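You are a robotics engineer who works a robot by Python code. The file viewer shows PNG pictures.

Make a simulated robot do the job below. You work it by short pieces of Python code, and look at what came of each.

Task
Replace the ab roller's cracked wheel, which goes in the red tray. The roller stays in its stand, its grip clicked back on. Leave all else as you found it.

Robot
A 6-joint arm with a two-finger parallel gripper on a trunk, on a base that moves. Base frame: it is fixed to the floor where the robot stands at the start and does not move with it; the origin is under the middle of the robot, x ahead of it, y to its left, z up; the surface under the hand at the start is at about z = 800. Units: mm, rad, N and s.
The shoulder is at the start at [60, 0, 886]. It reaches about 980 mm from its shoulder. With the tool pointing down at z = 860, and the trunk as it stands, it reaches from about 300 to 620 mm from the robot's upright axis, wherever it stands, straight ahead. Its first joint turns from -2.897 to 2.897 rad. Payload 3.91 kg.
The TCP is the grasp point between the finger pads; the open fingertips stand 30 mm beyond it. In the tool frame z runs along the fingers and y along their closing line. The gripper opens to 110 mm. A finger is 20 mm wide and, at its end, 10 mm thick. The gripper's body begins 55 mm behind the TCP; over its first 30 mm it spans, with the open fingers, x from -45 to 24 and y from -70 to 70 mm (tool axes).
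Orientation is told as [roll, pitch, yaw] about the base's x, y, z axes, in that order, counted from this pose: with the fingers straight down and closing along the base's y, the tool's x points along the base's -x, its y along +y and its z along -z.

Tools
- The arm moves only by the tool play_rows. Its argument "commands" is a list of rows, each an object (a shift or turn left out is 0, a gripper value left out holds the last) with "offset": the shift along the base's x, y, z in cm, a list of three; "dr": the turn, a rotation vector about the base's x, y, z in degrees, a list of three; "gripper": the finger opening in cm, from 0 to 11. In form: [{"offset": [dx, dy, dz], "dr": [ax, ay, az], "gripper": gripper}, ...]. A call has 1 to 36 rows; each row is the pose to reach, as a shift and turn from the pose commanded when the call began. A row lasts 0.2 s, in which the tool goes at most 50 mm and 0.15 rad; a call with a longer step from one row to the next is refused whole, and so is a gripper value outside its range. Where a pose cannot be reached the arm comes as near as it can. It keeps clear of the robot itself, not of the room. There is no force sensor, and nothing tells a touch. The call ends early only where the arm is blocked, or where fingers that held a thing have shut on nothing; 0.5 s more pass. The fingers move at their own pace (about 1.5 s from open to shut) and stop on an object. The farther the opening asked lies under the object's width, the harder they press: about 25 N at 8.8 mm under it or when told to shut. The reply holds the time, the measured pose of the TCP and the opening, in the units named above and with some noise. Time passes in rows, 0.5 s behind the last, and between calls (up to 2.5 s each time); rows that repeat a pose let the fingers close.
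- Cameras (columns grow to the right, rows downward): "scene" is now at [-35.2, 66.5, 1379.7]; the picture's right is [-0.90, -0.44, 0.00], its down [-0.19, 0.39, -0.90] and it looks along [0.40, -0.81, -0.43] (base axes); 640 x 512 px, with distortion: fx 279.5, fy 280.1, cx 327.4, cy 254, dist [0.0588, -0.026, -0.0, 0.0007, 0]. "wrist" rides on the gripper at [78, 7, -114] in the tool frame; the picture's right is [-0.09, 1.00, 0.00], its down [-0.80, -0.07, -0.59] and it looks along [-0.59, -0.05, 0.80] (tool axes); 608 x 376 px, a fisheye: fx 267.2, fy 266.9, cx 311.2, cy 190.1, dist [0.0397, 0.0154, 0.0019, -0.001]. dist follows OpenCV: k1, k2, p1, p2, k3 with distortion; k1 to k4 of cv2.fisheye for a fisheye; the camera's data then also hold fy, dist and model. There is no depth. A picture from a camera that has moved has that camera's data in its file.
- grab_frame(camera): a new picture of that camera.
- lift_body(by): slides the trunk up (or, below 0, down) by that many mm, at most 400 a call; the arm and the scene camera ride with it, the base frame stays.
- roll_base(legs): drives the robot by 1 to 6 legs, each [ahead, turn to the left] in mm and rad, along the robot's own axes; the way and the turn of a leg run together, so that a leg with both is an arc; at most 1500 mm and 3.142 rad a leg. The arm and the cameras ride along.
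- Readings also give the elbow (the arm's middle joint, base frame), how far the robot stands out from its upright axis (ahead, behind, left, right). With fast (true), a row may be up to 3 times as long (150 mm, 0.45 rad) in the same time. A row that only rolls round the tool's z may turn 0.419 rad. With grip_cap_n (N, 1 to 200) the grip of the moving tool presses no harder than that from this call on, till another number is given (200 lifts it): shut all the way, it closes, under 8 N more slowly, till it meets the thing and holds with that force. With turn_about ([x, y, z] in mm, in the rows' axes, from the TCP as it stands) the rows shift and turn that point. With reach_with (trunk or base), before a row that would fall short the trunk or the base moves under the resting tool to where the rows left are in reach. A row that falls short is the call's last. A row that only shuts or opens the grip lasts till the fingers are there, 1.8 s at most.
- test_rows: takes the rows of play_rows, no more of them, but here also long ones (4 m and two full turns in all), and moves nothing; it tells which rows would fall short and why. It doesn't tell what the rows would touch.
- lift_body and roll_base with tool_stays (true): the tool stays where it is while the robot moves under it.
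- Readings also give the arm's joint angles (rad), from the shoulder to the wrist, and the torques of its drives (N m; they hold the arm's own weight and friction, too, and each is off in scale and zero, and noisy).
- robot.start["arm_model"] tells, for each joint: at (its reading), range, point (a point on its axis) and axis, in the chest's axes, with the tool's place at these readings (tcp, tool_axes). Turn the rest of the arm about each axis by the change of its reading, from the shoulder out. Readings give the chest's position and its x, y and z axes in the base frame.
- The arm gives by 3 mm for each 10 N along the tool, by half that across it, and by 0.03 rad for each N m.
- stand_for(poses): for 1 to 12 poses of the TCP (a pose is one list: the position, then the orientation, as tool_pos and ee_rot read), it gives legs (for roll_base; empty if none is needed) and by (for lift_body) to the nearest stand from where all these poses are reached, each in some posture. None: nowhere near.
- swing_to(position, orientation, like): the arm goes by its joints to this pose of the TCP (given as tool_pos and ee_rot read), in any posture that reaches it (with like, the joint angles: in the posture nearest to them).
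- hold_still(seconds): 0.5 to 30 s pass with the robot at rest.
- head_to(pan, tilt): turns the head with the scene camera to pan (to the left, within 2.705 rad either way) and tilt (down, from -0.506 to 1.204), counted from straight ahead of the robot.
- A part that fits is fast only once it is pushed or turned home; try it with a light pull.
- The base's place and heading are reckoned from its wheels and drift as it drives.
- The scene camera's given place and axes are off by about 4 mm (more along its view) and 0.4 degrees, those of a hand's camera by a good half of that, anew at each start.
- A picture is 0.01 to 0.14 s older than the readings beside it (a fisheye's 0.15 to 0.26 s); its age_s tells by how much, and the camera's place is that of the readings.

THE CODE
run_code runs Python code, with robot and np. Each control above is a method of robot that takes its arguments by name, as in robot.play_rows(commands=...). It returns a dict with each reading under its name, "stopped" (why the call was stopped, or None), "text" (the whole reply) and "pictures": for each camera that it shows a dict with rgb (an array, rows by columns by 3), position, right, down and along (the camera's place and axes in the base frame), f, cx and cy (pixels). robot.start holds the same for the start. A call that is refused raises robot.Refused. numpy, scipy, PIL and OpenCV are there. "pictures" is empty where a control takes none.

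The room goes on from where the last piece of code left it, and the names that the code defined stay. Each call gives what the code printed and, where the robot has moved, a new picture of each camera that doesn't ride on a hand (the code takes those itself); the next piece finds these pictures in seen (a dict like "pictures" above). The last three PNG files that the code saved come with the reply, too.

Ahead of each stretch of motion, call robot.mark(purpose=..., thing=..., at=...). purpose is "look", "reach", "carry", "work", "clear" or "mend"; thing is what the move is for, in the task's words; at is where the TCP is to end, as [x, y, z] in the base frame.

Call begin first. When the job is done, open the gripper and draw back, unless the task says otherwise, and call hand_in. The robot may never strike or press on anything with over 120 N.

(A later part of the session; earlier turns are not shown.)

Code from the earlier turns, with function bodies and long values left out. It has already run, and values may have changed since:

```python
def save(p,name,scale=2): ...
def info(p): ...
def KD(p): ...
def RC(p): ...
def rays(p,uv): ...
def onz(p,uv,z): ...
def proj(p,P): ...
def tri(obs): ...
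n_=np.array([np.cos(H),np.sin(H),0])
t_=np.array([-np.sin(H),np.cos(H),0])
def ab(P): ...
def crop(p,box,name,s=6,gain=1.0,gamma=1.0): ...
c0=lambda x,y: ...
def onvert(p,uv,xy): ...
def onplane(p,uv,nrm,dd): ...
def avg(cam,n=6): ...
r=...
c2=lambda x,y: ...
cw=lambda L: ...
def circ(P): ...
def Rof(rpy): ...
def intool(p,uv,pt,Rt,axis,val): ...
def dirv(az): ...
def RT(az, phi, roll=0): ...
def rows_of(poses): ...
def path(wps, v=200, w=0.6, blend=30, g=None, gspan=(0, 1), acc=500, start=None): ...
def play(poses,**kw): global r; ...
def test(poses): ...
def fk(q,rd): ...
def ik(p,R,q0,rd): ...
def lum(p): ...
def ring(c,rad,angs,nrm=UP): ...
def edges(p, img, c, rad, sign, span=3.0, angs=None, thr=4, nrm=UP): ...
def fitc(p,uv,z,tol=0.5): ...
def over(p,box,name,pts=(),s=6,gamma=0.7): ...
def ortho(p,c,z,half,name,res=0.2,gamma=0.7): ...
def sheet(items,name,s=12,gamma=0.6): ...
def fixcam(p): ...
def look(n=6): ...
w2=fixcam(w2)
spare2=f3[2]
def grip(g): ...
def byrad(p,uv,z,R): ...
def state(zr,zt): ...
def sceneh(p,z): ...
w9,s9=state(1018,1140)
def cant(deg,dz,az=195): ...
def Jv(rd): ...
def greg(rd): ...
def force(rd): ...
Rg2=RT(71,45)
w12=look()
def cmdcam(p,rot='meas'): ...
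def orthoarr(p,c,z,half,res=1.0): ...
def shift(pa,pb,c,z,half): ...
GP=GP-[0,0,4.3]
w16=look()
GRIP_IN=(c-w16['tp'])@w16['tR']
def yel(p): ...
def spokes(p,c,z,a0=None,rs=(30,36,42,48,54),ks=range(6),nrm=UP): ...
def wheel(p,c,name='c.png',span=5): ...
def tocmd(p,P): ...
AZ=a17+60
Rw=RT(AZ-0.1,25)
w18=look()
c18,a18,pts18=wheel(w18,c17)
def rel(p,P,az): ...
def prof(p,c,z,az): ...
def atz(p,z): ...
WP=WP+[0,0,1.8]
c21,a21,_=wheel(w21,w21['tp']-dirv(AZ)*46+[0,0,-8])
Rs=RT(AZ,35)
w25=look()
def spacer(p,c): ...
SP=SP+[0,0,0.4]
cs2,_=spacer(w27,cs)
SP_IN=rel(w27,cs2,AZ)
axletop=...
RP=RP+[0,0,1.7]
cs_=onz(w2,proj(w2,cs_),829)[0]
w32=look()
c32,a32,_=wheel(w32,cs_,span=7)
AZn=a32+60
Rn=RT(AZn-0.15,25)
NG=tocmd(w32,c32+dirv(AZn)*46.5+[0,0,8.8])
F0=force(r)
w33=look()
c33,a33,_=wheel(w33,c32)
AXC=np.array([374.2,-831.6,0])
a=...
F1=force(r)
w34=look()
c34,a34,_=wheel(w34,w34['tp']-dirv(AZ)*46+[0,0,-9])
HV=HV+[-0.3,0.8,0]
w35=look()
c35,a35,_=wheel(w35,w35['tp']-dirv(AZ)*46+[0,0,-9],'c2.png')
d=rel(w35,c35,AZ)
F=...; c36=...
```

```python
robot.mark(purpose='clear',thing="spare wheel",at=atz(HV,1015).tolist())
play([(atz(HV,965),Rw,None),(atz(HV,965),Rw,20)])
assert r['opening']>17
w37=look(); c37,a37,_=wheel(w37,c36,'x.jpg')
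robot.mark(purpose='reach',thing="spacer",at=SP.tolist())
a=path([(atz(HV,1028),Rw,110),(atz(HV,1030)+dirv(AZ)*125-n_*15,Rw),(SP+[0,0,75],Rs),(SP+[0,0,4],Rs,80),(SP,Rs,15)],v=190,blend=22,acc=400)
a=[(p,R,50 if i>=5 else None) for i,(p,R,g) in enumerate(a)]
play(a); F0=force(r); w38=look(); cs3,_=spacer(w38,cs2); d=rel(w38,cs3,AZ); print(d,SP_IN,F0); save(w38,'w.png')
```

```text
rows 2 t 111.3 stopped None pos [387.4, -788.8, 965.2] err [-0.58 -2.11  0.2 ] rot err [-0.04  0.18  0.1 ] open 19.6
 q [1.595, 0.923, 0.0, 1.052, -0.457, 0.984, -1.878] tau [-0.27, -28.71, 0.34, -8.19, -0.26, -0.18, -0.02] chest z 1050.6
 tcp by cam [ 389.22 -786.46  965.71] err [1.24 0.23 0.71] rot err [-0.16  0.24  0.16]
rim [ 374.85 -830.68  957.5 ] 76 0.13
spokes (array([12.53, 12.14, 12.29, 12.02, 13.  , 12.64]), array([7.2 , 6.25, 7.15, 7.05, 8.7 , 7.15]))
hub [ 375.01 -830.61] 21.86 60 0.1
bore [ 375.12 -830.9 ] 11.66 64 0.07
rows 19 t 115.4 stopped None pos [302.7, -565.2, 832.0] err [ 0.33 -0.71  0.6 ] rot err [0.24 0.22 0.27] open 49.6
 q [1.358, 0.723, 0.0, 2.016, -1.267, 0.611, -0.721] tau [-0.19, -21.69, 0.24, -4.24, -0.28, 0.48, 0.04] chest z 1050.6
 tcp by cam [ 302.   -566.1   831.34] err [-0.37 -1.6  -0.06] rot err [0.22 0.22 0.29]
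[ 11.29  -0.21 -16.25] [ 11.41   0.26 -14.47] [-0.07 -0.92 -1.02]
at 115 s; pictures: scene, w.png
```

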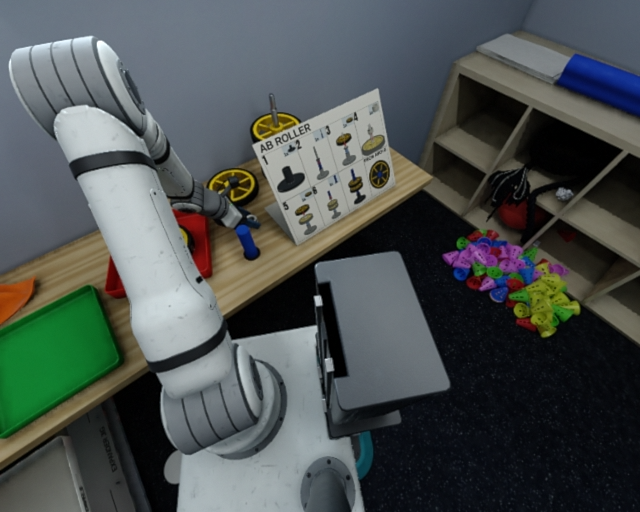

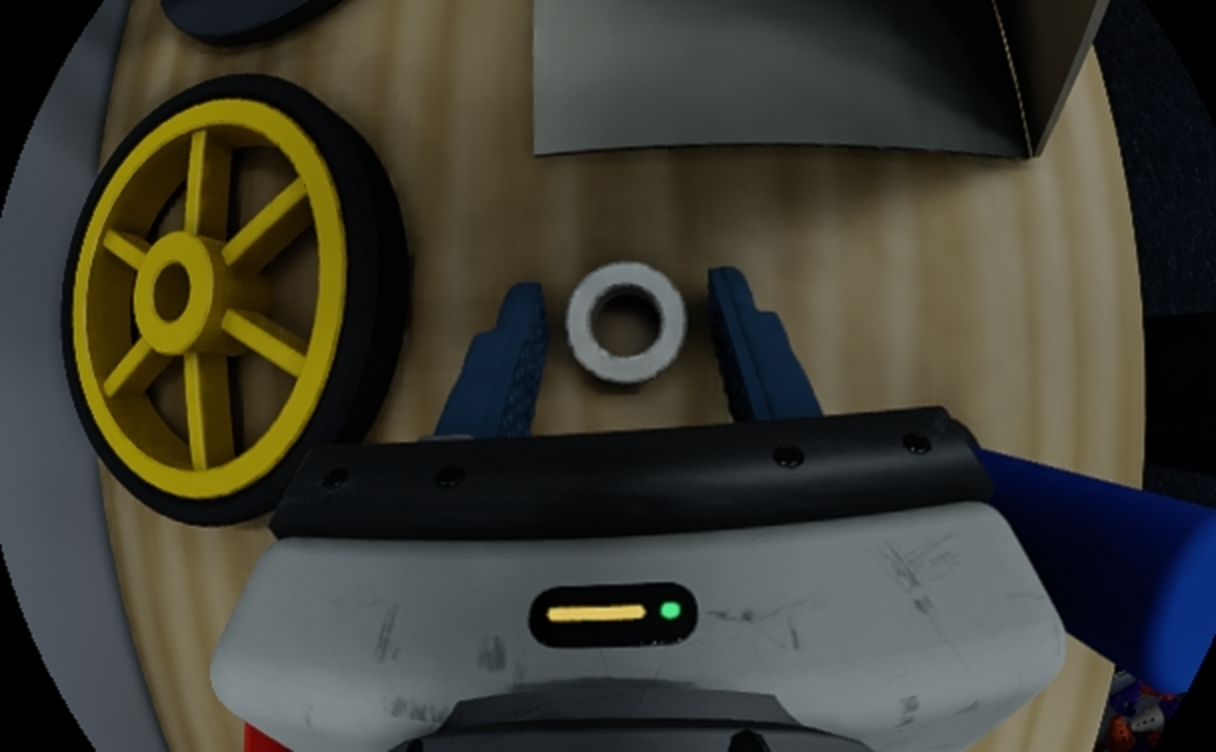

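```python
play(grip(0))
assert 33<r['opening']<37
AXC=atz(HV-dirv(AZ)*46.5,0); print(AXC)
SH=AXC+dirv(AZ)*11.3+[0,0,1102]
robot.mark(purpose='carry',thing="spacer (back onto the axle)",at=atz(SH,999).tolist())
a=path([(SP+[0,0,40],Rs,110),(atz(SP,1000)+t_*10,Rs),(n_*535+t_*-440+[0,0,1115],Rs),(SH+[0,0,32],Rs,170),(SH+[0,0,3],Rs,70),(SH,Rs,9)],v=200,blend=22,acc=400)
play(a); print('F',force(r))
w39=look(); cs4,_=spacer(w39,w39['tp']-dirv(AZ)*11.4+[0,0,-15]); print('spacer',cs4,rel(w39,cs4,AZ)); t39=axletop(w39)
over(w39,(250,90,380,220),'c.png',s=8)
```

```text
rows 1 t 116.4 stopped None pos [302.7, -565.2, 831.9] err [ 0.33 -0.71  0.5 ] rot err [0.24 0.22 0.39] open 35.3
 q [1.358, 0.723, 0.0, 2.016, -1.267, 0.611, -0.721] tau [-0.44, -21.11, 0.21, -4.46, -0.12, 0.49, -0.01] chest z 1050.7
[ 373.84 -830.99    0.  ]
rows 21 t 120.9 stopped None pos [376.8, -821.8, 1101.7] err [-0.48 -1.57 -0.3 ] rot err [ 0.05 -0.01  0.24] open 35.3
 q [1.602, 0.859, 0.0, 0.85, -0.567, 1.155, -1.95] tau [0.02, -28.08, 0.63, -8.93, -0.48, -0.19, -0.03] chest z 1050.6
F [-0.21 -0.35 -0.62]
 tcp by cam [ 377.62 -821.77 1103.17] err [ 0.35 -1.55  1.17] rot err [0.11 0.   0.18]
spacer [ 374.12 -833.22 1087.2 ] [ 11.97  -0.14 -15.97]
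axle top at z 1058 [ 374.98 -832.48] r 6.2 120 by radius [ 374.96 -832.36 1059.47]
at 121 s; pictures: scene, c.png
```

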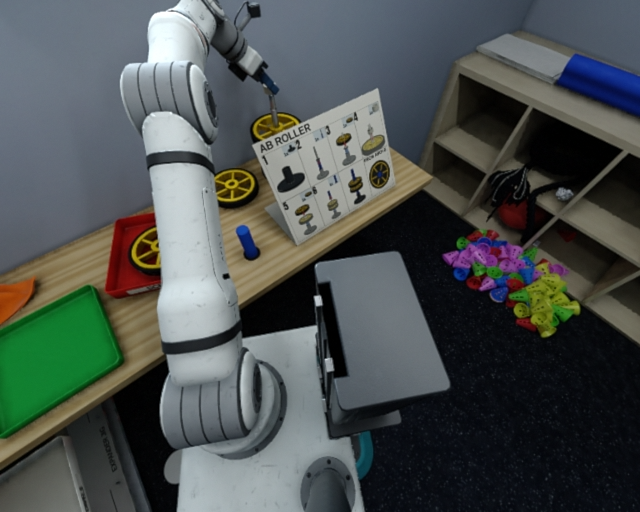

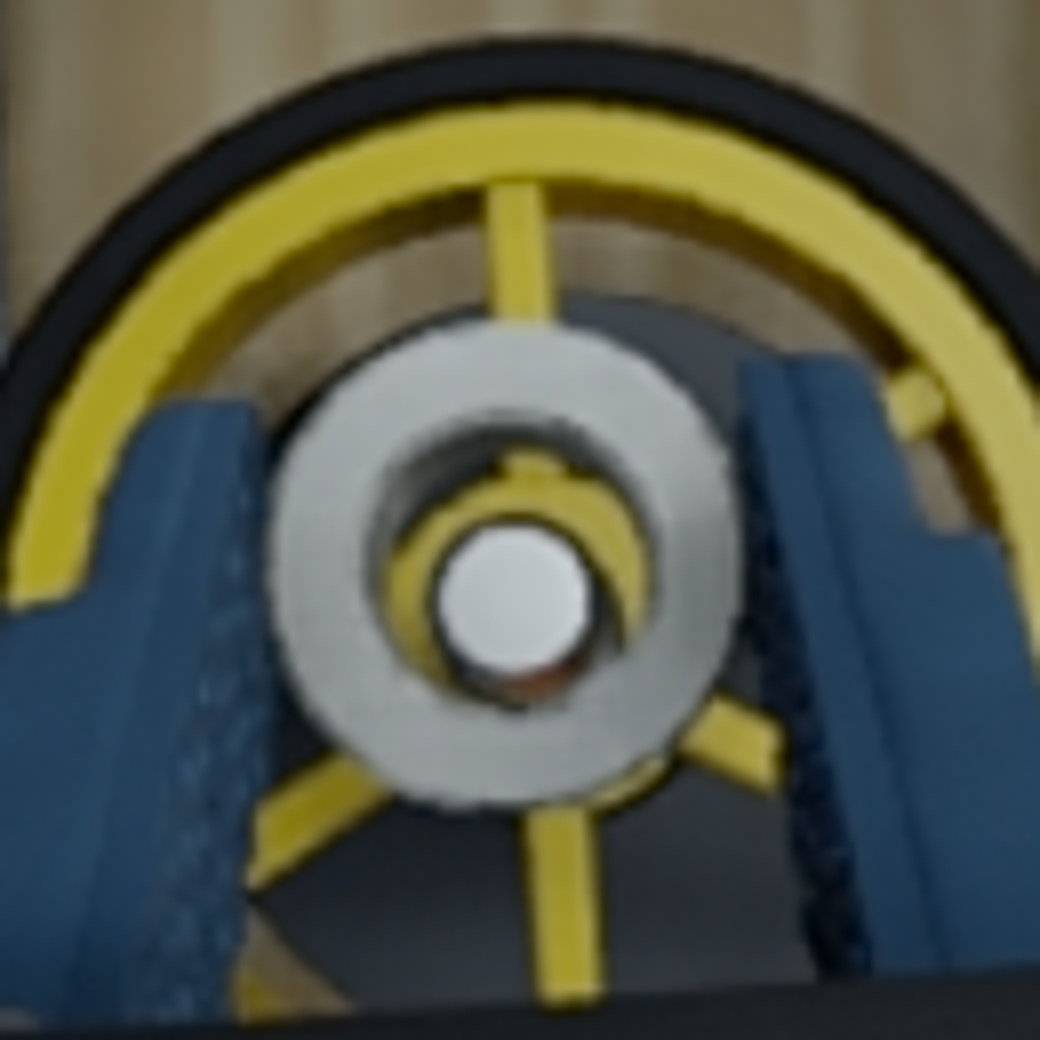

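```python
SH=SH+[0.7,0.6,0]
play(path([(atz(SH,1096),Rs),(atz(SH,1060),Rs),(atz(SH,1044),Rs,25)],v=60,acc=200,blend=3)); F=force(r); print('F',F)
w40=look(); over(w40,(250,90,380,220),'c2.png',s=6)
if F[2]>-3 and r['tool_pos'][2]<1046.5:
    play(path([(atz(SH,1008),Rs),(atz(SH,998.3),Rs,20)],v=60,acc=200,blend=3)); F=force(r); print('F',F)
    w41=look(); sheet([(w25,(250,90,380,220)),(w41,(250,90,380,220))],'c.png',s=6); axletop(w25); axletop(w41)
```

```text
rows 9 t 123.0 stopped None pos [379.0, -818.5, 1056.3] err [ 1.02  1.13 12.3 ] rot err [-0.91 -0.    0.38] open 35.3
 q [1.597, 0.871, 0.0, 0.96, -0.62, 1.049, -1.859] tau [-1.32, -12.57, 0.53, -0.16, 1.93, 0.62, 0.12] chest z 1051.2
F [  0.83   1.29 -21.05]
 tcp by cam [ 377.99 -817.83 1057.15] err [ 0.01  1.8  13.15] rot err [-1.    0.1   0.23]
at 123 s; pictures: scene, c2.png
```

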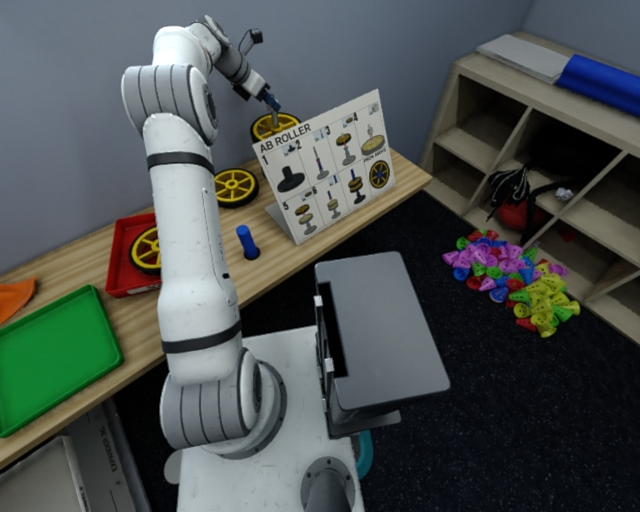

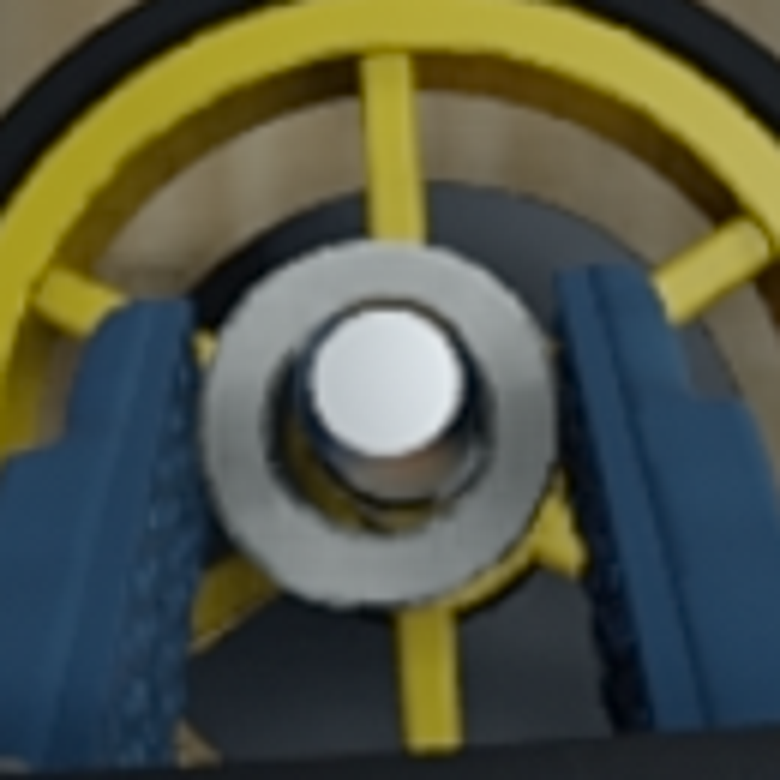

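```python
c_,_=spacer(w40,w40['tp']-dirv(AZ)*11.4+[0,0,-15]); print('spacer',c_,rel(w40,c_,AZ)); axletop(w40)
robot.mark(purpose='mend',thing="spacer (ease it off the axle's shoulder and centre it)",at=atz(SH,1059).tolist())
a=path([(atz(SH,1059),Rs)],v=40,acc=200); play(a+[a[-1]]); print(force(r))
w41=look(); c_,_=spacer(w41,w41['tp']-dirv(AZ)*11.4+[0,0,-15]); print('spacer',c_,rel(w41,c_,AZ)); t41=axletop(w41)
c41,_,_=wheel(w41,c36,'x.jpg')
sheet([(w40,(275,115,355,200)),(w41,(275,115,355,200))],'c.png',s=10)
```

```text
spacer [ 374.29 -829.94 1040.38] [ 12.66  -0.16 -16.77]
axle top at z 1058 [ 372.57 -830.38] r 6.22 120 by radius [ 372.58 -830.17 1059.53]
rows 4 t 124.0 stopped None pos [377.5, -820.9, 1058.9] err [-0.48 -1.27 -0.1 ] rot err [ 0.1  -0.03  0.24] open 35.3
 q [1.602, 0.873, 0.0, 0.939, -0.593, 1.07, -1.885] tau [-0.52, -28.41, 0.24, -8.45, -0.55, -0.26, 0.07] chest z 1050.8
[ 0.2   0.03 -0.54]
 tcp by cam [ 378.62 -820.26 1058.86] err [ 0.64 -0.63 -0.14] rot err [0.15 0.04 0.22]
spacer [ 375.52 -831.7  1043.16] [ 11.84  -0.53 -15.7 ]
axle top at z 1058 [ 374.05 -832.38] r 6.28 120 by radius [ 374.04 -832.06 1060.85]
rim [ 373.97 -832.28  960.  ] 77 0.16
spokes (array([13.91, 12.44, 11.6 , 12.13, 12.36, 12.34]), array([7.5 , 8.  , 7.5 , 6.85, 7.25, 8.35]))
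hub [ 374.12 -831.51] 21.47 25 0.1
bore [ 375.63 -837.84] 16.36 34 0.12
at 124 s; pictures: scene, c.png
```

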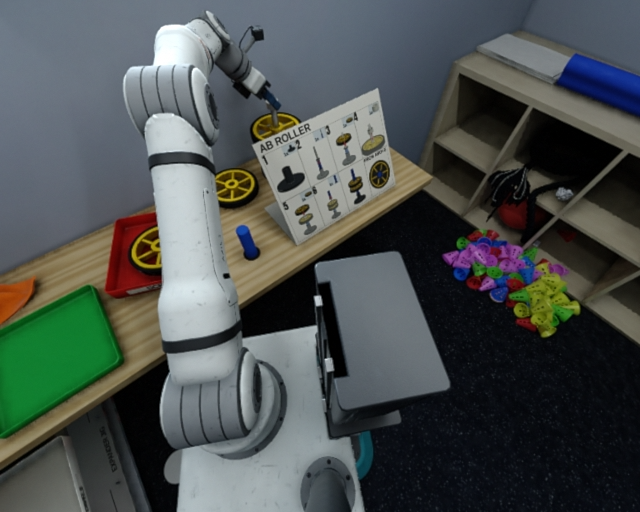

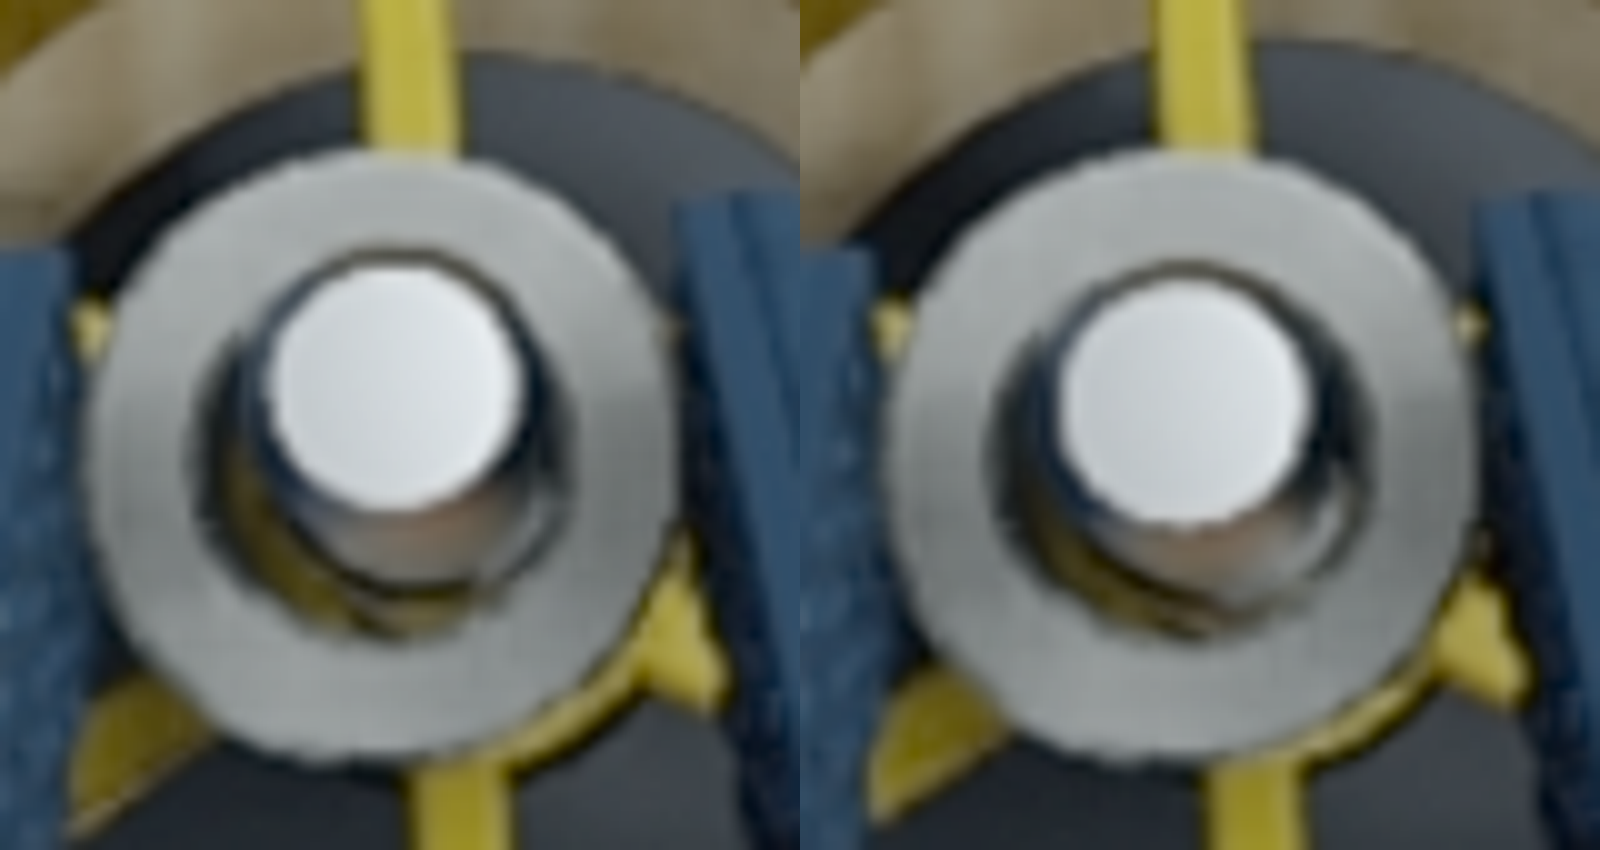

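```python
SH=SH+[-1.15,-0.5,0]
robot.mark(purpose='carry',thing="spacer (down onto the new wheel's hub)",at=atz(SH,999).tolist())
a=[(atz(SH,1059),Rs,None)]
play(a+path([(atz(SH,1050),Rs)],v=15,acc=100,start=a[0][:2])); F=force(r); print('F',F)
w42=look(); c_,_=spacer(w42,w42['tp']-dirv(AZ)*11.4+[0,0,-15]); print('spacer',c_,rel(w42,c_,AZ)); axletop(w42)
if F[2]>-3 and r['tool_pos'][2]<1052.5:
    play(path([(atz(SH,1008),Rs),(atz(SH,998.3),Rs,20)],v=60,acc=200,blend=3)); F=force(r); print('F',F)
    w43=look(); sheet([(w25,(250,90,380,220)),(w43,(250,90,380,220))],'c.png',s=6); axletop(w25); axletop(w43)
```

```text
rows 5 t 125.2 stopped None pos [376.5, -819.6, 1052.1] err [-0.33  0.53  2.1 ] rot err [ 0.1  -0.03  0.24] open 35.3
 q [1.604, 0.874, 0.0, 0.96, -0.6, 1.051, -1.873] tau [-0.11, -27.52, 0.44, -8.86, -0.58, -0.23, 0.08] chest z 1050.9
F [ 0.37 -1.25 -1.36]
 tcp by cam [ 377.19 -820.07 1051.17] err [0.36 0.06 1.17] rot err [0.07 0.06 0.24]
spacer [ 373.67 -831.69 1035.02] [ 12.14  -0.18 -16.15]
axle top at z 1058 [ 374.4  -831.23] r 6.14 120 by radius [ 374.4  -831.25 1057.79]
rows 8 t 127.1 stopped None pos [376.2, -820.4, 1000.5] err [-0.63 -0.27  2.2 ] rot err [ 0.07 -0.12  0.31] open 35.3
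 q [1.602, 0.913, 0.0, 1.026, -0.641, 0.963, -1.799] tau [-0.48, -27.37, 0.44, -7.18, -0.29, -0.12, 0.05] chest z 1051.0
F [-0.09  0.46 -2.45]
 tcp by cam [ 376.99 -820.98 1000.09] err [ 0.17 -0.86  1.79] rot err [-0.07 -0.11  0.26]
axle top at z 1058 [ 375.04 -831.33] r 6.12 120 by radius [ 375.05 -831.4  1057.62]
axle top at z 1058 [ 374.   -831.96] r 6.12 120 by radius [ 374.01 -832.03 1057.61]
at 127 s; pictures: scene, c.png
```

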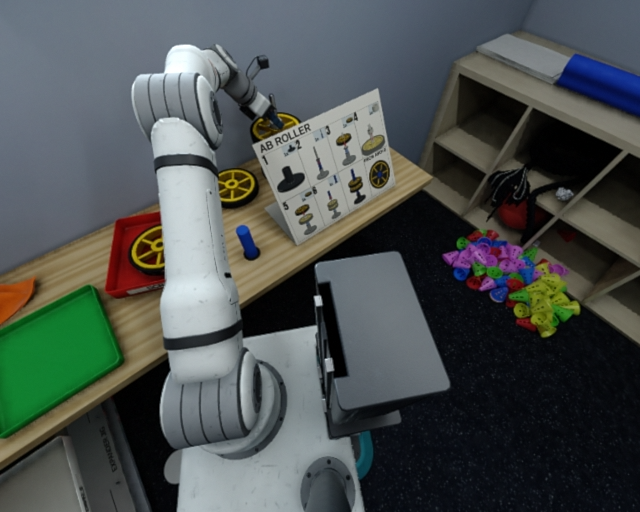

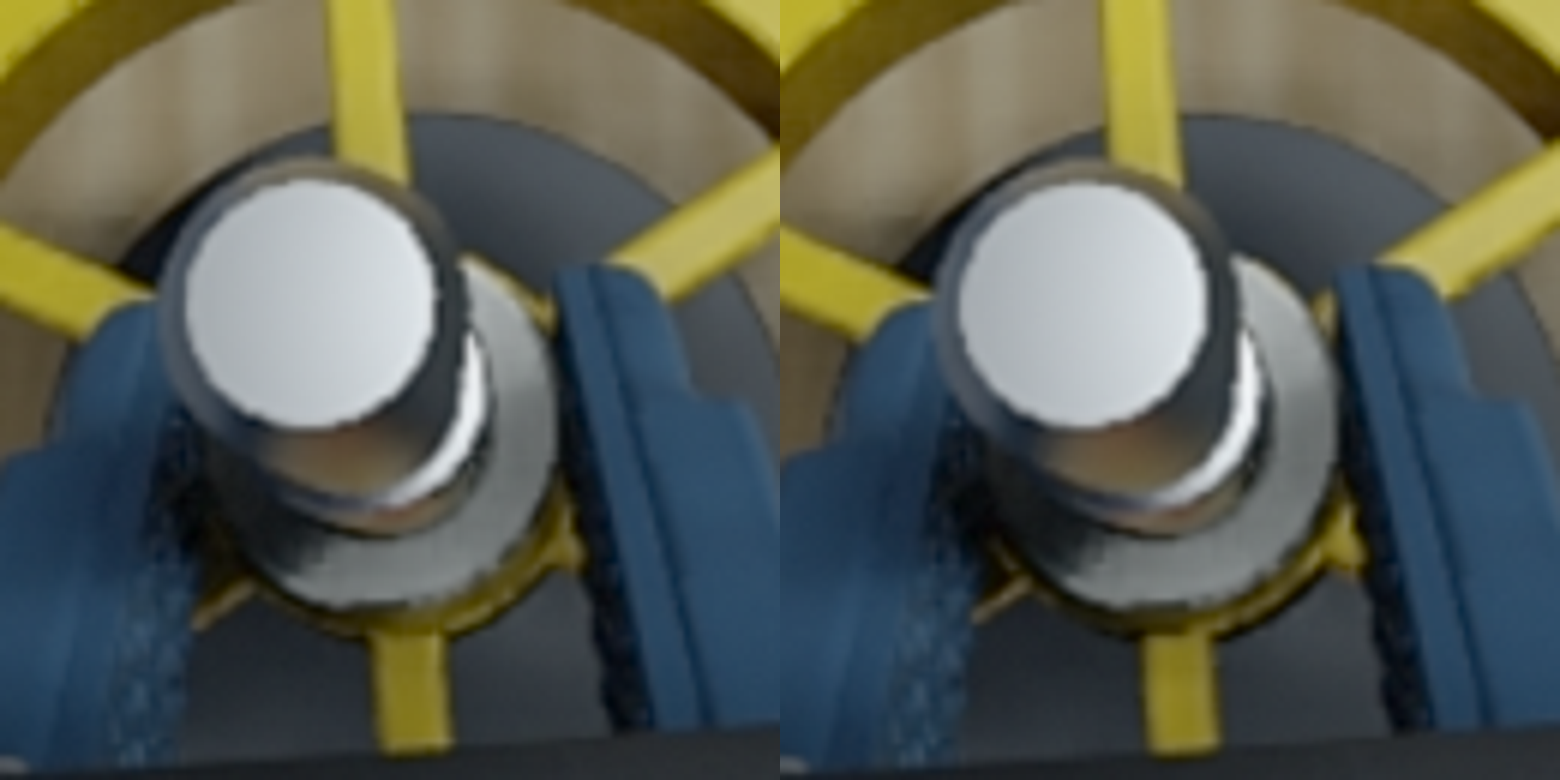

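```python
robot.mark(purpose='clear',thing="spacer",at=(atz(SH,1025)+dirv(AZ)*45).tolist())
play([(atz(SH,1000),Rs,None),(atz(SH,1000),Rs,50)])
assert r['opening']>45
robot.mark(purpose='reach',thing="upper (good) wheel",at=WP.tolist())
a=path([(atz(SH,1028)+dirv(AZ)*45,Rs,110),(atz(WP,1005)-dirv(AZ)*45,Rw),(WP+[0,0,80],Rw),(WP+[0,0,5],Rw,75),(WP+[0,0,0.3],Rw,15)],v=190,blend=22,acc=400)
a=[(p,R,20 if (p-SH)@dirv(AZ)>60 else None) for p,R,g in a]
k=[i for i,(p,R,g) in enumerate(a) if g][0]; print(k,[round(p[2]) for p,R,g in a])
play(a); F0=force(r); w44=look(); c44,a44,_=wheel(w44,c21); d=rel(w44,c44,AZ); print('from tcp',d,F0)
```

```text
rows 2 t 127.8 stopped None pos [376.2, -820.5, 1001.0] err [-0.63 -0.37  1.  ] rot err [ 0.1  -0.03  0.24] open 50.2
 q [1.604, 0.911, 0.0, 1.026, -0.639, 0.965, -1.801] tau [-0.28, -29.31, 0.35, -8.67, -0.53, -0.23, 0.02] chest z 1050.9
3 [1004, 1014, 1023, 1025, 1019, 1013, 1007, 983, 951, 923, 907, 893, 878, 864, 850, 838, 835, 833]
rows 18 t 131.8 stopped None pos [454.6, -604.6, 833.1] err [-1.44 -2.3   0.5 ] rot err [ 0.06 -0.07  0.08] open 20.3
 q [1.318, 0.937, 0.0, 1.429, -0.628, 0.766, -1.361] tau [-0.36, -26.46, 0.4, -7.04, -0.26, 0.05, -0.01] chest z 1050.9
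 tcp by cam [ 456.6  -603.78  832.97] err [ 0.56 -1.48  0.37] rot err [-0.02  0.16 -0.08]
rim [ 442.47 -646.95  824.67] 76 0.13
spokes (array([12.24, 12.  , 11.93, 11.86, 11.85, 12.16]), array([7.2 , 6.9 , 7.1 , 7.15, 7.6 , 7.15]))
hub [ 442.48 -647.2 ] 21.39 75 0.12
bore [ 442.56 -646.83] 10.46 111 0.08
from tcp [45.43  0.33 -8.3 ] [ 0.8  -0.78 -1.87]
at 132 s; pictures: scene, c.png
```

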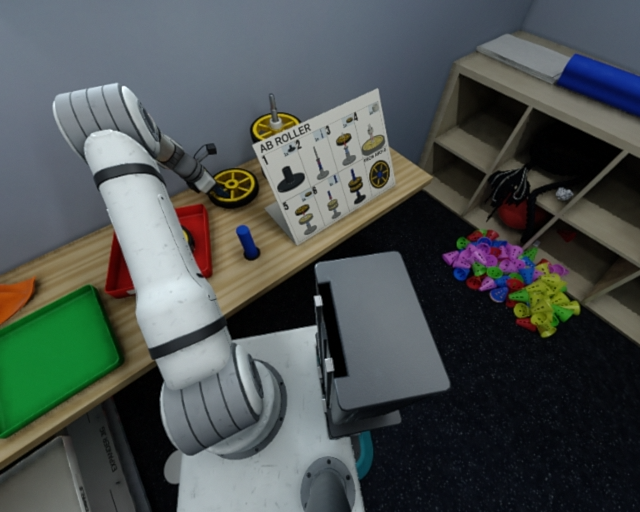

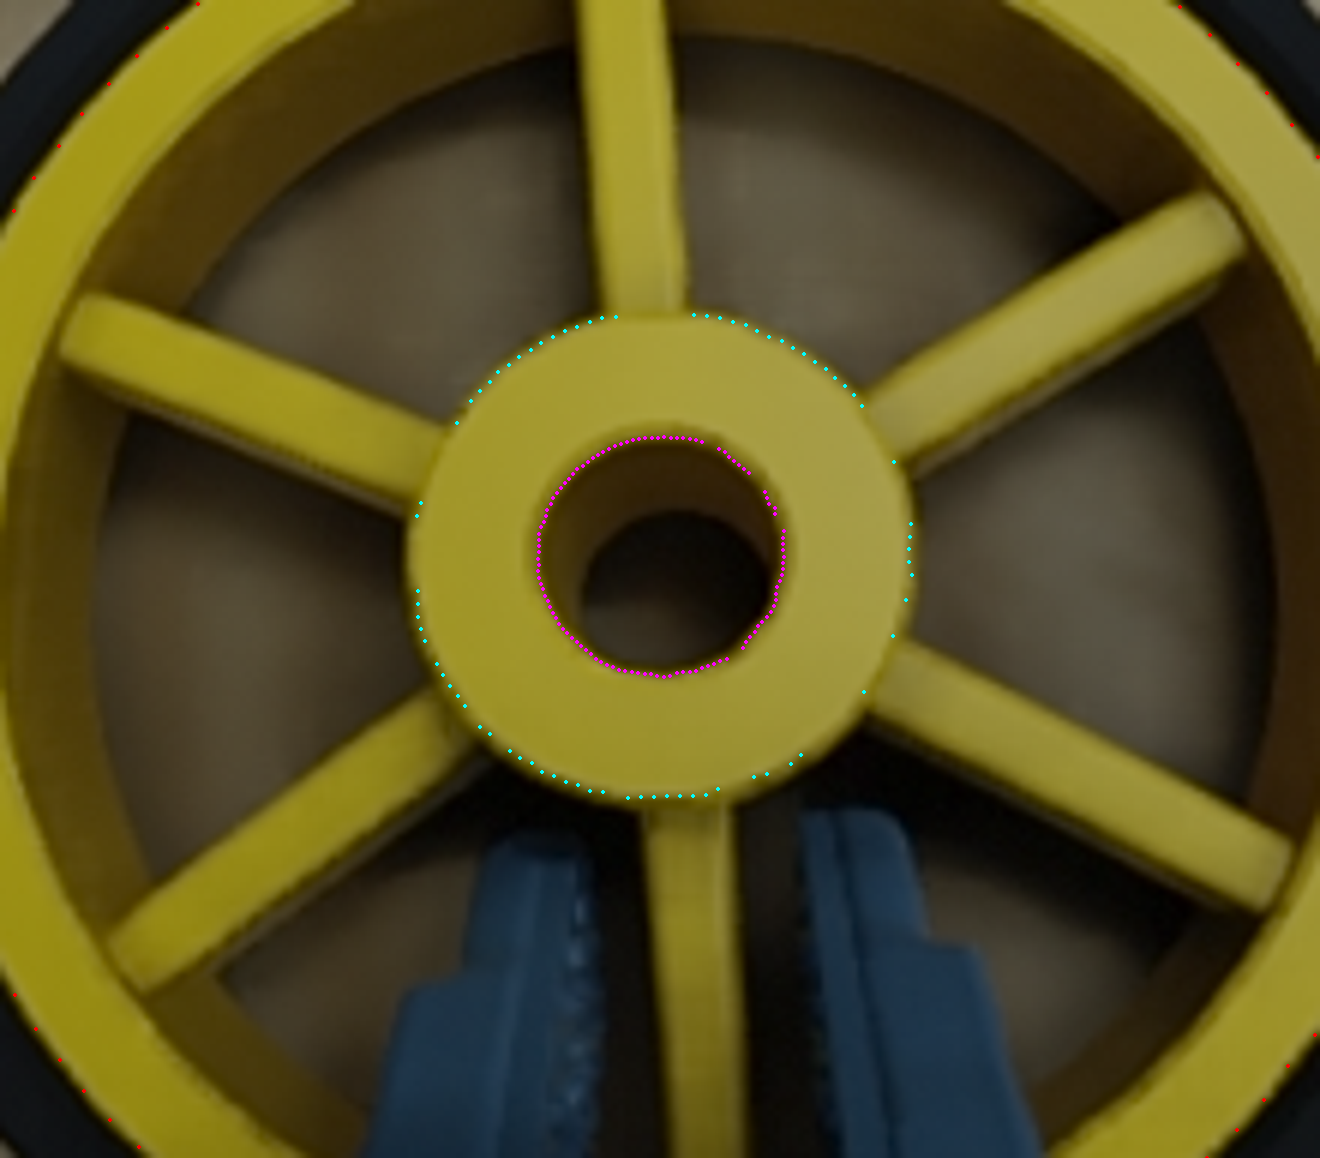

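```python
play(grip(0))
assert 3<r['opening']<9.5
w45=look(); c45,a45,_=wheel(w45,c44,'x.jpg'); d=rel(w45,c45,AZ); print('in hand',d)
H2=HV+dirv(AZ)*(d[0]-46.5)-dirv(AZ+90)*(d[1]+0.05)
robot.mark(purpose='carry',thing="upper (good) wheel (back onto the axle)",at=atz(H2,1020).tolist())
a=path([(WP+[0,0,50],Rw,120),(atz(WP,1040),Rw),(atz(WP,1128)-dirv(AZ)*70,Rw),(atz(H2,1138),Rw,150),(atz(H2,1100),Rw,70),(atz(H2,1066),Rw,50),(atz(H2,1062),Rw,8)],v=190,blend=20,acc=400)
test(a); play(a); print('F',force(r))
w46=look(); c46,a46,_=wheel(w46,w46['tp']-dirv(AZ)*46+[0,0,-8.5]); print('in hand',rel(w46,c46,AZ)); t46=axletop(w46)
```

```text
rows 1 t 132.6 stopped None pos [454.7, -604.8, 832.8] err [-1.34 -2.5   0.2 ] rot err [ 0.06 -0.07  0.08] open 7.7
 q [1.318, 0.939, 0.0, 1.428, -0.628, 0.766, -1.361] tau [-0.3, -26.9, 0.41, -6.86, -0.28, 0.19, 0.01] chest z 1050.9
 tcp by cam [ 456.76 -603.97  832.57] err [ 0.72 -1.66 -0.03] rot err [-0.02  0.18 -0.09]
rim [ 442.7  -647.12  824.94] 77 0.11
spokes (array([12.19, 11.68, 11.84, 11.83, 11.93, 12.16]), array([7.25, 5.65, 7.05, 7.25, 7.7 , 7.15]))
hub [ 442.85 -647.39] 21.43 77 0.12
bore [ 442.83 -646.98] 10.45 107 0.07
in hand [45.38  0.28 -7.63]
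24 every row is in reach
rows 24 t 137.7 stopped None pos [387.4, -787.9, 1061.6] err [-0.55 -0.04 -0.4 ] rot err [ 0.35 -0.11  0.11] open 7.6
 q [1.599, 0.86, 0.0, 0.904, -0.401, 1.178, -1.983] tau [-0.69, -30.38, 0.35, -9.26, -0.64, -0.38, 0.05] chest z 1050.9
F [0.21 0.35 2.23]
 tcp by cam [ 389.77 -787.21 1062.3 ] err [1.82 0.64 0.3 ] rot err [ 0.24 -0.01  0.05]
rim [ 375.93 -830.22 1054.5 ] 77 0.1
spokes (array([12.14, 11.62, 12.19, 12.03, 11.85, 12.16]), array([7.25, 6.35, 7.2 , 7.35, 7.45, 7.25]))
hub [ 375.67 -830.29] 21.51 54 0.13
bore [ 375.95 -830.26] 10.41 104 0.08
in hand [45.17  0.11 -7.8 ]
axle top at z 1058 [ 375.87 -829.18] r 6.11 120 by radius [ 375.86 -829.33 1057.09]
at 138 s; pictures: scene, c.png
```

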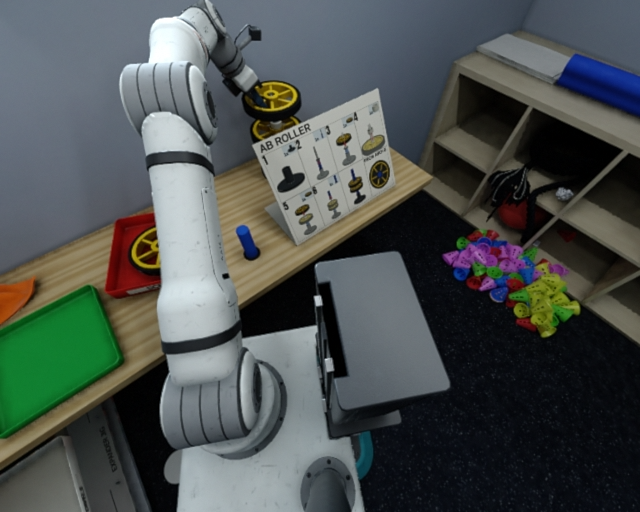

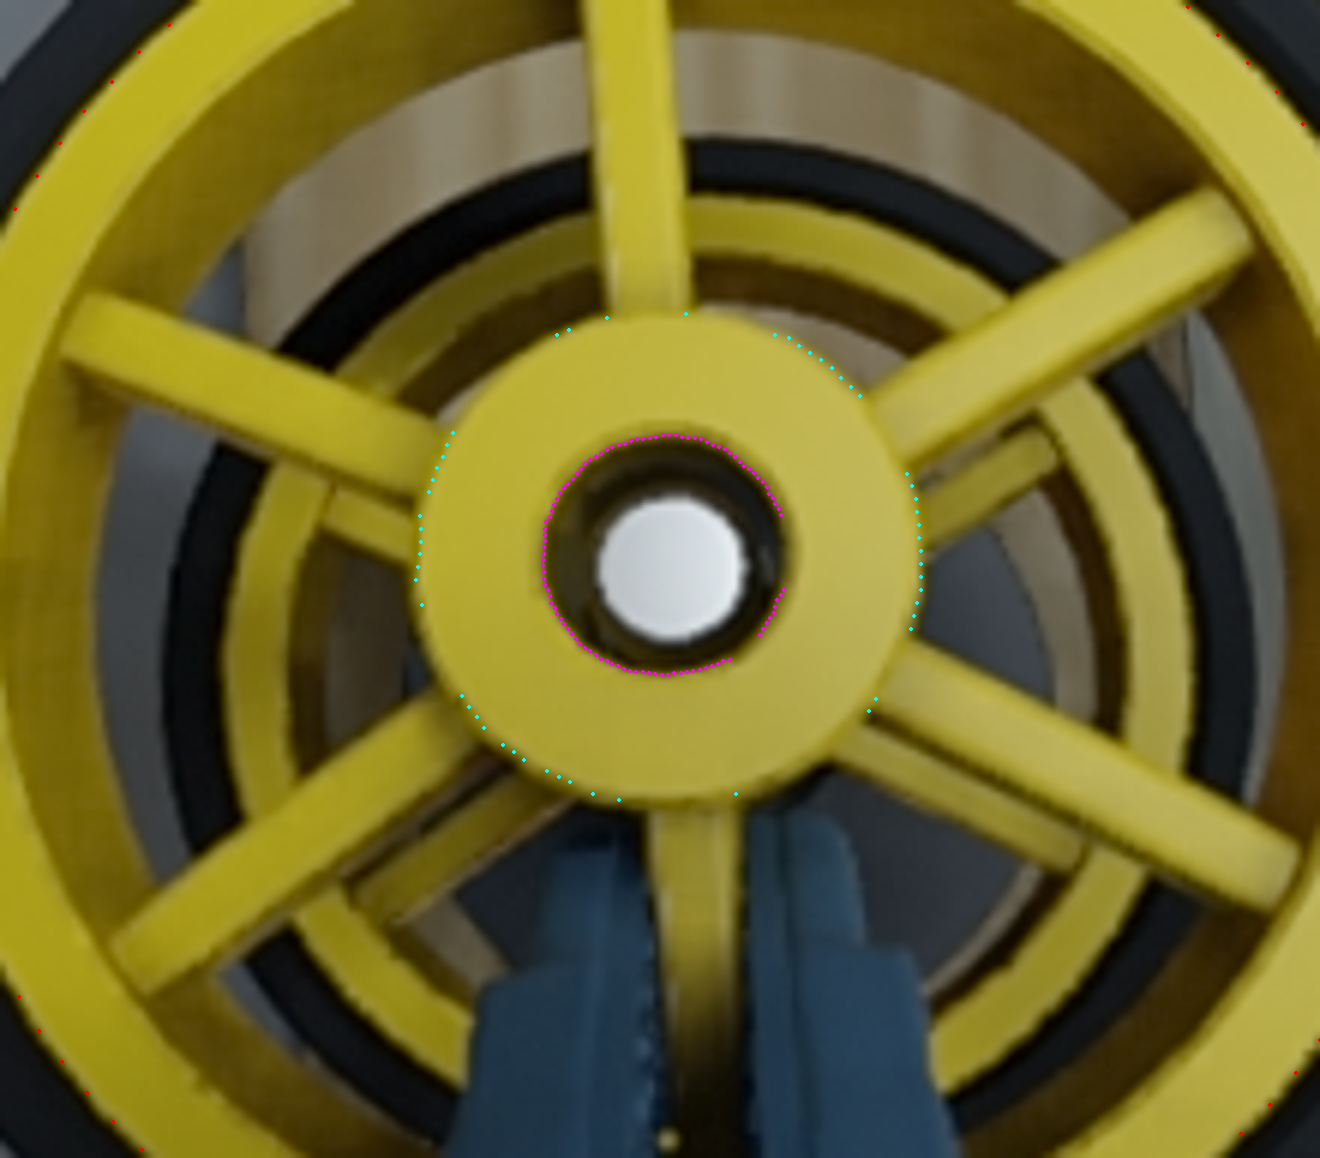

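```python
H2=H2+[0,0.7,0]
a=[(atz(H2,1060.5),Rw,None)]
play(a+path([(atz(H2,1051),Rw)],v=18,acc=100,start=a[0][:2])); F=force(r); print('F',F)
w47=look(); c47,a47,_=wheel(w47,w47['tp']-dirv(AZ)*45+[0,0,-8]); print('in hand',rel(w47,c47,AZ)); axletop(w47)
if F[2]>-1.5 and r['tool_pos'][2]<1054:
    play(path([(atz(H2,1027),Rw),(atz(H2,1017.5),Rw,20)],v=55,acc=200,blend=3)); F=force(r); print('F',F)
    w48=look(); c48,a48,_=wheel(w48,w48['tp']-dirv(AZ)*45+[0,0,-8]); print('in hand',rel(w48,c48,AZ)); axletop(w48); print('at first:',c18); axletop(w18)
```

```text
rows 5 t 138.8 stopped None pos [387.6, -787.0, 1052.3] err [-0.35  0.16  1.3 ] rot err [ 0.35 -0.11  0.11] open 7.6
 q [1.599, 0.86, 0.0, 0.932, -0.407, 1.154, -1.97] tau [-0.36, -28.88, 0.44, -9.44, -0.63, -0.4, 0.07] chest z 1050.9
F [ 0.65 -1.04  0.63]
 tcp by cam [ 388.22 -787.04 1053.7 ] err [0.27 0.11 2.7 ] rot err [0.27 0.04 0.1 ]
rim [ 374.39 -830.05 1045.86] 77 0.1
spokes (array([12.15, 11.62, 12.2 , 12.07, 12.07, 12.24]), array([7.25, 6.3 , 7.25, 7.3 , 7.6 , 7.15]))
hub [ 374.18 -829.95] 21.51 70 0.11
bore [ 374.5  -830.35] 11.38 93 0.08
in hand [45.17  0.1  -7.84]
axle top at z 1058 [ 374.17 -829.95] r 6.1 120 by radius [ 374.15 -830.14 1056.93]
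rows 6 t 140.7 stopped None pos [387.0, -787.1, 1021.8] err [-0.95  0.06  4.3 ] rot err [-0.33  0.05  0.19] open 7.6
 q [1.595, 0.876, 0.0, 0.993, -0.431, 1.077, -1.93] tau [-0.44, -25.67, 0.41, -7.06, -0.11, 0.0, 0.06] chest z 1051.0
F [-0.03  0.28 -3.97]
 tcp by cam [ 387.43 -786.93 1021.58] err [-0.52  0.22  4.08] rot err [-0.37  0.06  0.23]
rim [ 373.72 -830.44 1014.34] 77 0.11
spokes (array([12.9 , 12.03, 11.97, 11.48, 12.  , 12.6 ]), array([7.2 , 6.05, 7.3 , 7.3 , 7.7 , 7.25]))
hub [ 373.8  -829.91] 21.8 69 0.12
bore [ 373.86 -830.37] 11.5 73 0.08
in hand [45.61 -0.17 -7.24]
axle top at z 1058 [ 373.41 -830.14] r 6.21 120 by radius [ 373.42 -829.9  1058.95]
at first: [ 373.69 -831.48 1011.7 ]
axle top at z 1058 [ 374.3  -831.37] r 6.05 120 by radius [ 374.28 -831.78 1056.39]
at 141 s; pictures: scene, c.png
```

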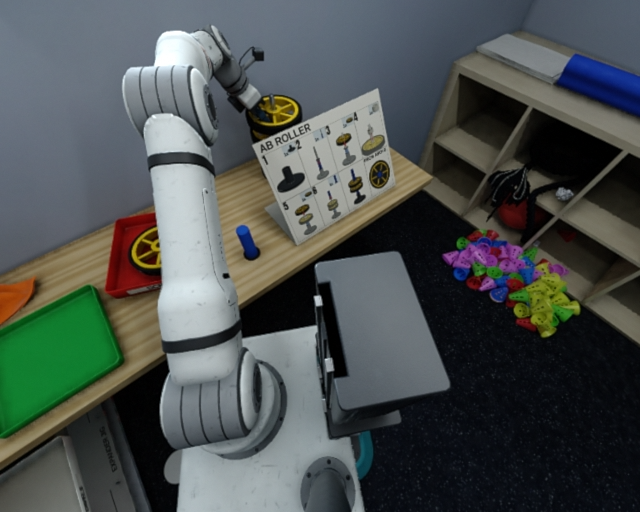

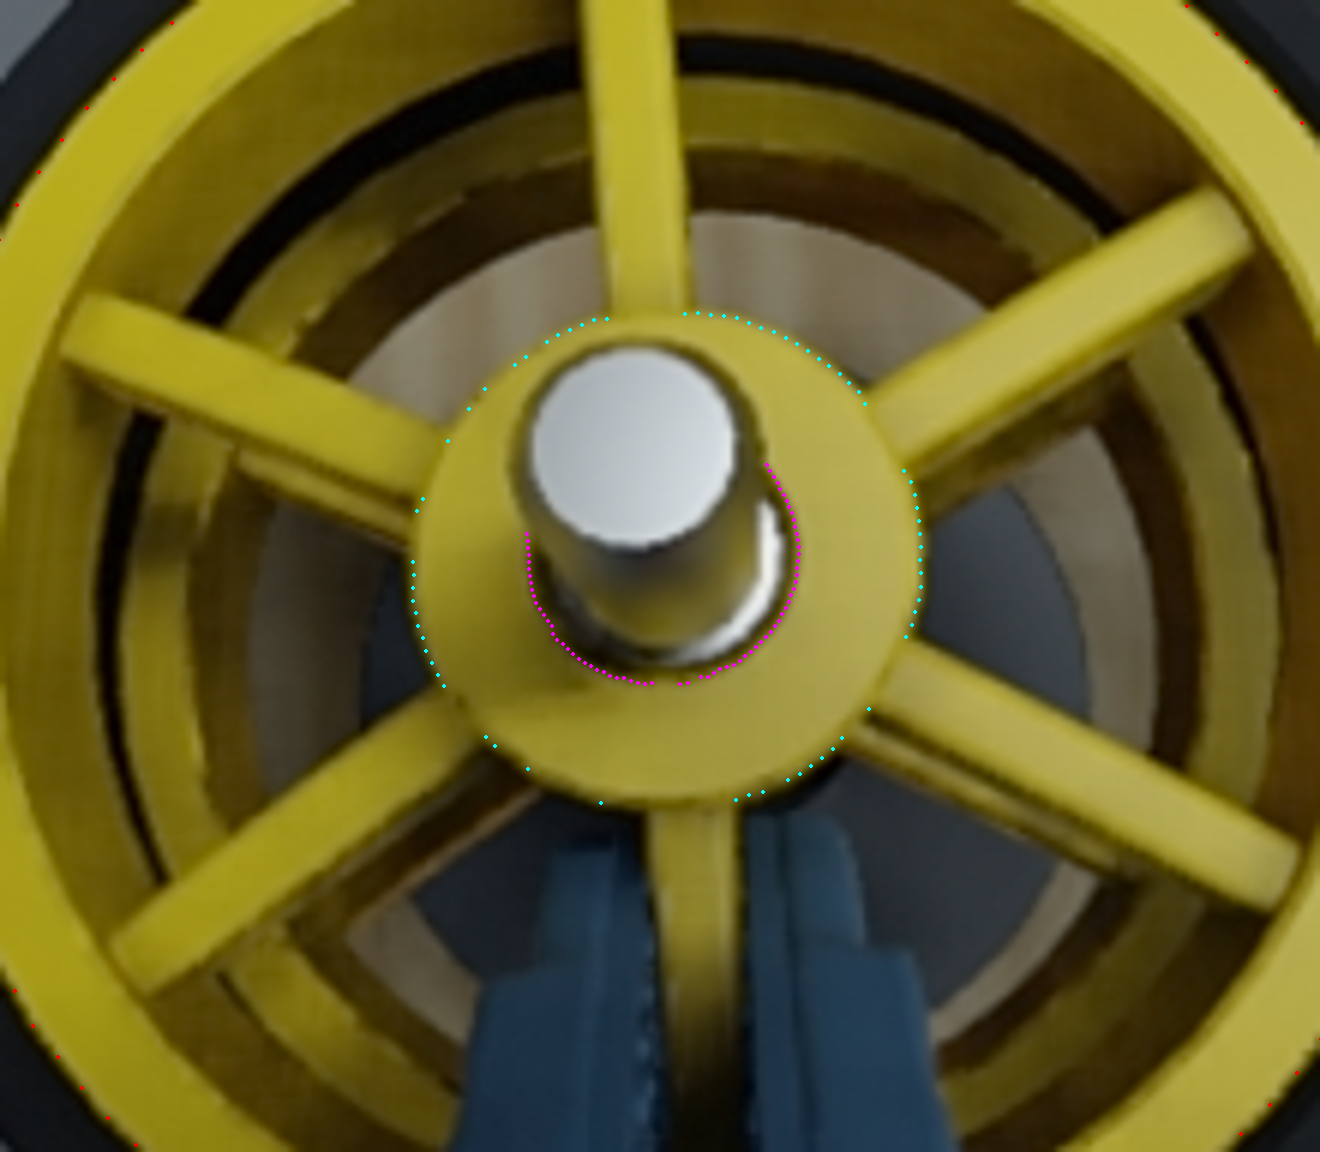

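```python
robot.mark(purpose='clear',thing="upper (good) wheel",at=atz(H2,1080).tolist())
play([(atz(H2,1020),Rw,None),(atz(H2,1020),Rw,20)])
assert r['opening']>17
w49=look(); c49,a49,_=wheel(w49,c48,'x.jpg'); t49=axletop(w49)
robot.mark(purpose='reach',thing="ab roller's grip",at=GP.tolist())
a=path([(atz(H2,1085),Rw,110),(n_*575+t_*-420+[0,0,1085],RT(71,32)),(GP-Rg2[:,2]*85,Rg2),(GP-Rg2[:,2]*4,Rg2,90),(GP,Rg2,15)],v=210,blend=22,acc=400)
a=[(p,R,56 if i>=5 else None) for i,(p,R,g) in enumerate(a)]
test(a); play(a); print(force(r)); w50=look(); save(w50,'w.png')
def griptop(p):
    g=p['tp']+p['tR']@GRIP_IN; e=edges(p,p['flt'][...,2]-p['flt'][...,1],g,16.3,-1,6); f=fitc(p,e,g[2]); c=byrad(p,f[2],g[2],16.3); print('grip top',c,'in tool',(c-p['tp'])@p['tR']); return c
griptop(w50); griptop(w16); griptop(w12); griptop(w9);
```

```text
rows 2 t 141.5 stopped None pos [387.1, -787.1, 1021.6] err [-0.85  0.06  1.6 ] rot err [-0.01 -0.1   0.22] open 20.1
 q [1.597, 0.876, 0.0, 0.99, -0.424, 1.082, -1.936] tau [0.02, -28.35, 0.53, -8.57, -0.28, -0.18, -0.01] chest z 1050.9
 tcp by cam [ 388.12 -786.88 1021.01] err [0.17 0.27 1.01] rot err [-0.    0.03  0.14]
rim [ 374.2  -830.93 1013.99] 75 0.13
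spokes (array([12.42, 12.1 , 12.19, 10.5 , 12.07, 12.34]), array([7.35, 6.55, 7.25, 9.25, 7.7 , 7.25]))
hub [ 374.23 -830.69] 21.71 80 0.12
bore [ 374.38 -831.17] 11.52 74 0.07
axle top at z 1058 [ 373.91 -831.09] r 6.19 120 by radius [ 373.92 -830.92 1058.63]
22 every row is in reach
rows 22 t 146.4 stopped None pos [221.4, -481.8, 901.8] err [-0.54  0.32  0.1 ] rot err [ 0.21 -0.16  0.24] open 55.7
 q [1.22, 0.468, 0.0, 2.381, -1.408, 0.785, -0.415] tau [-0.52, -16.19, 0.45, -3.35, -0.21, 0.91, 0.07] chest z 1050.9
[-0.32 -0.36  0.37]
 tcp by cam [ 222.12 -482.47  902.28] err [ 0.18 -0.35  0.58] rot err [ 0.12 -0.07  0.27]
grip top [ 220.78 -487.39  912.2 ] in tool [10.6  -0.32 -3.44]
grip top [ 221.88 -487.7   912.45] in tool [11.58  0.09 -3.54]
grip top [ 219.81 -488.15  928.78] in tool [11.14 -0.11 -2.47]
grip top [ 373.99 -833.86 1144.76] in tool [11.7   0.03 -3.43]
at 146 s; pictures: scene, w.png
```

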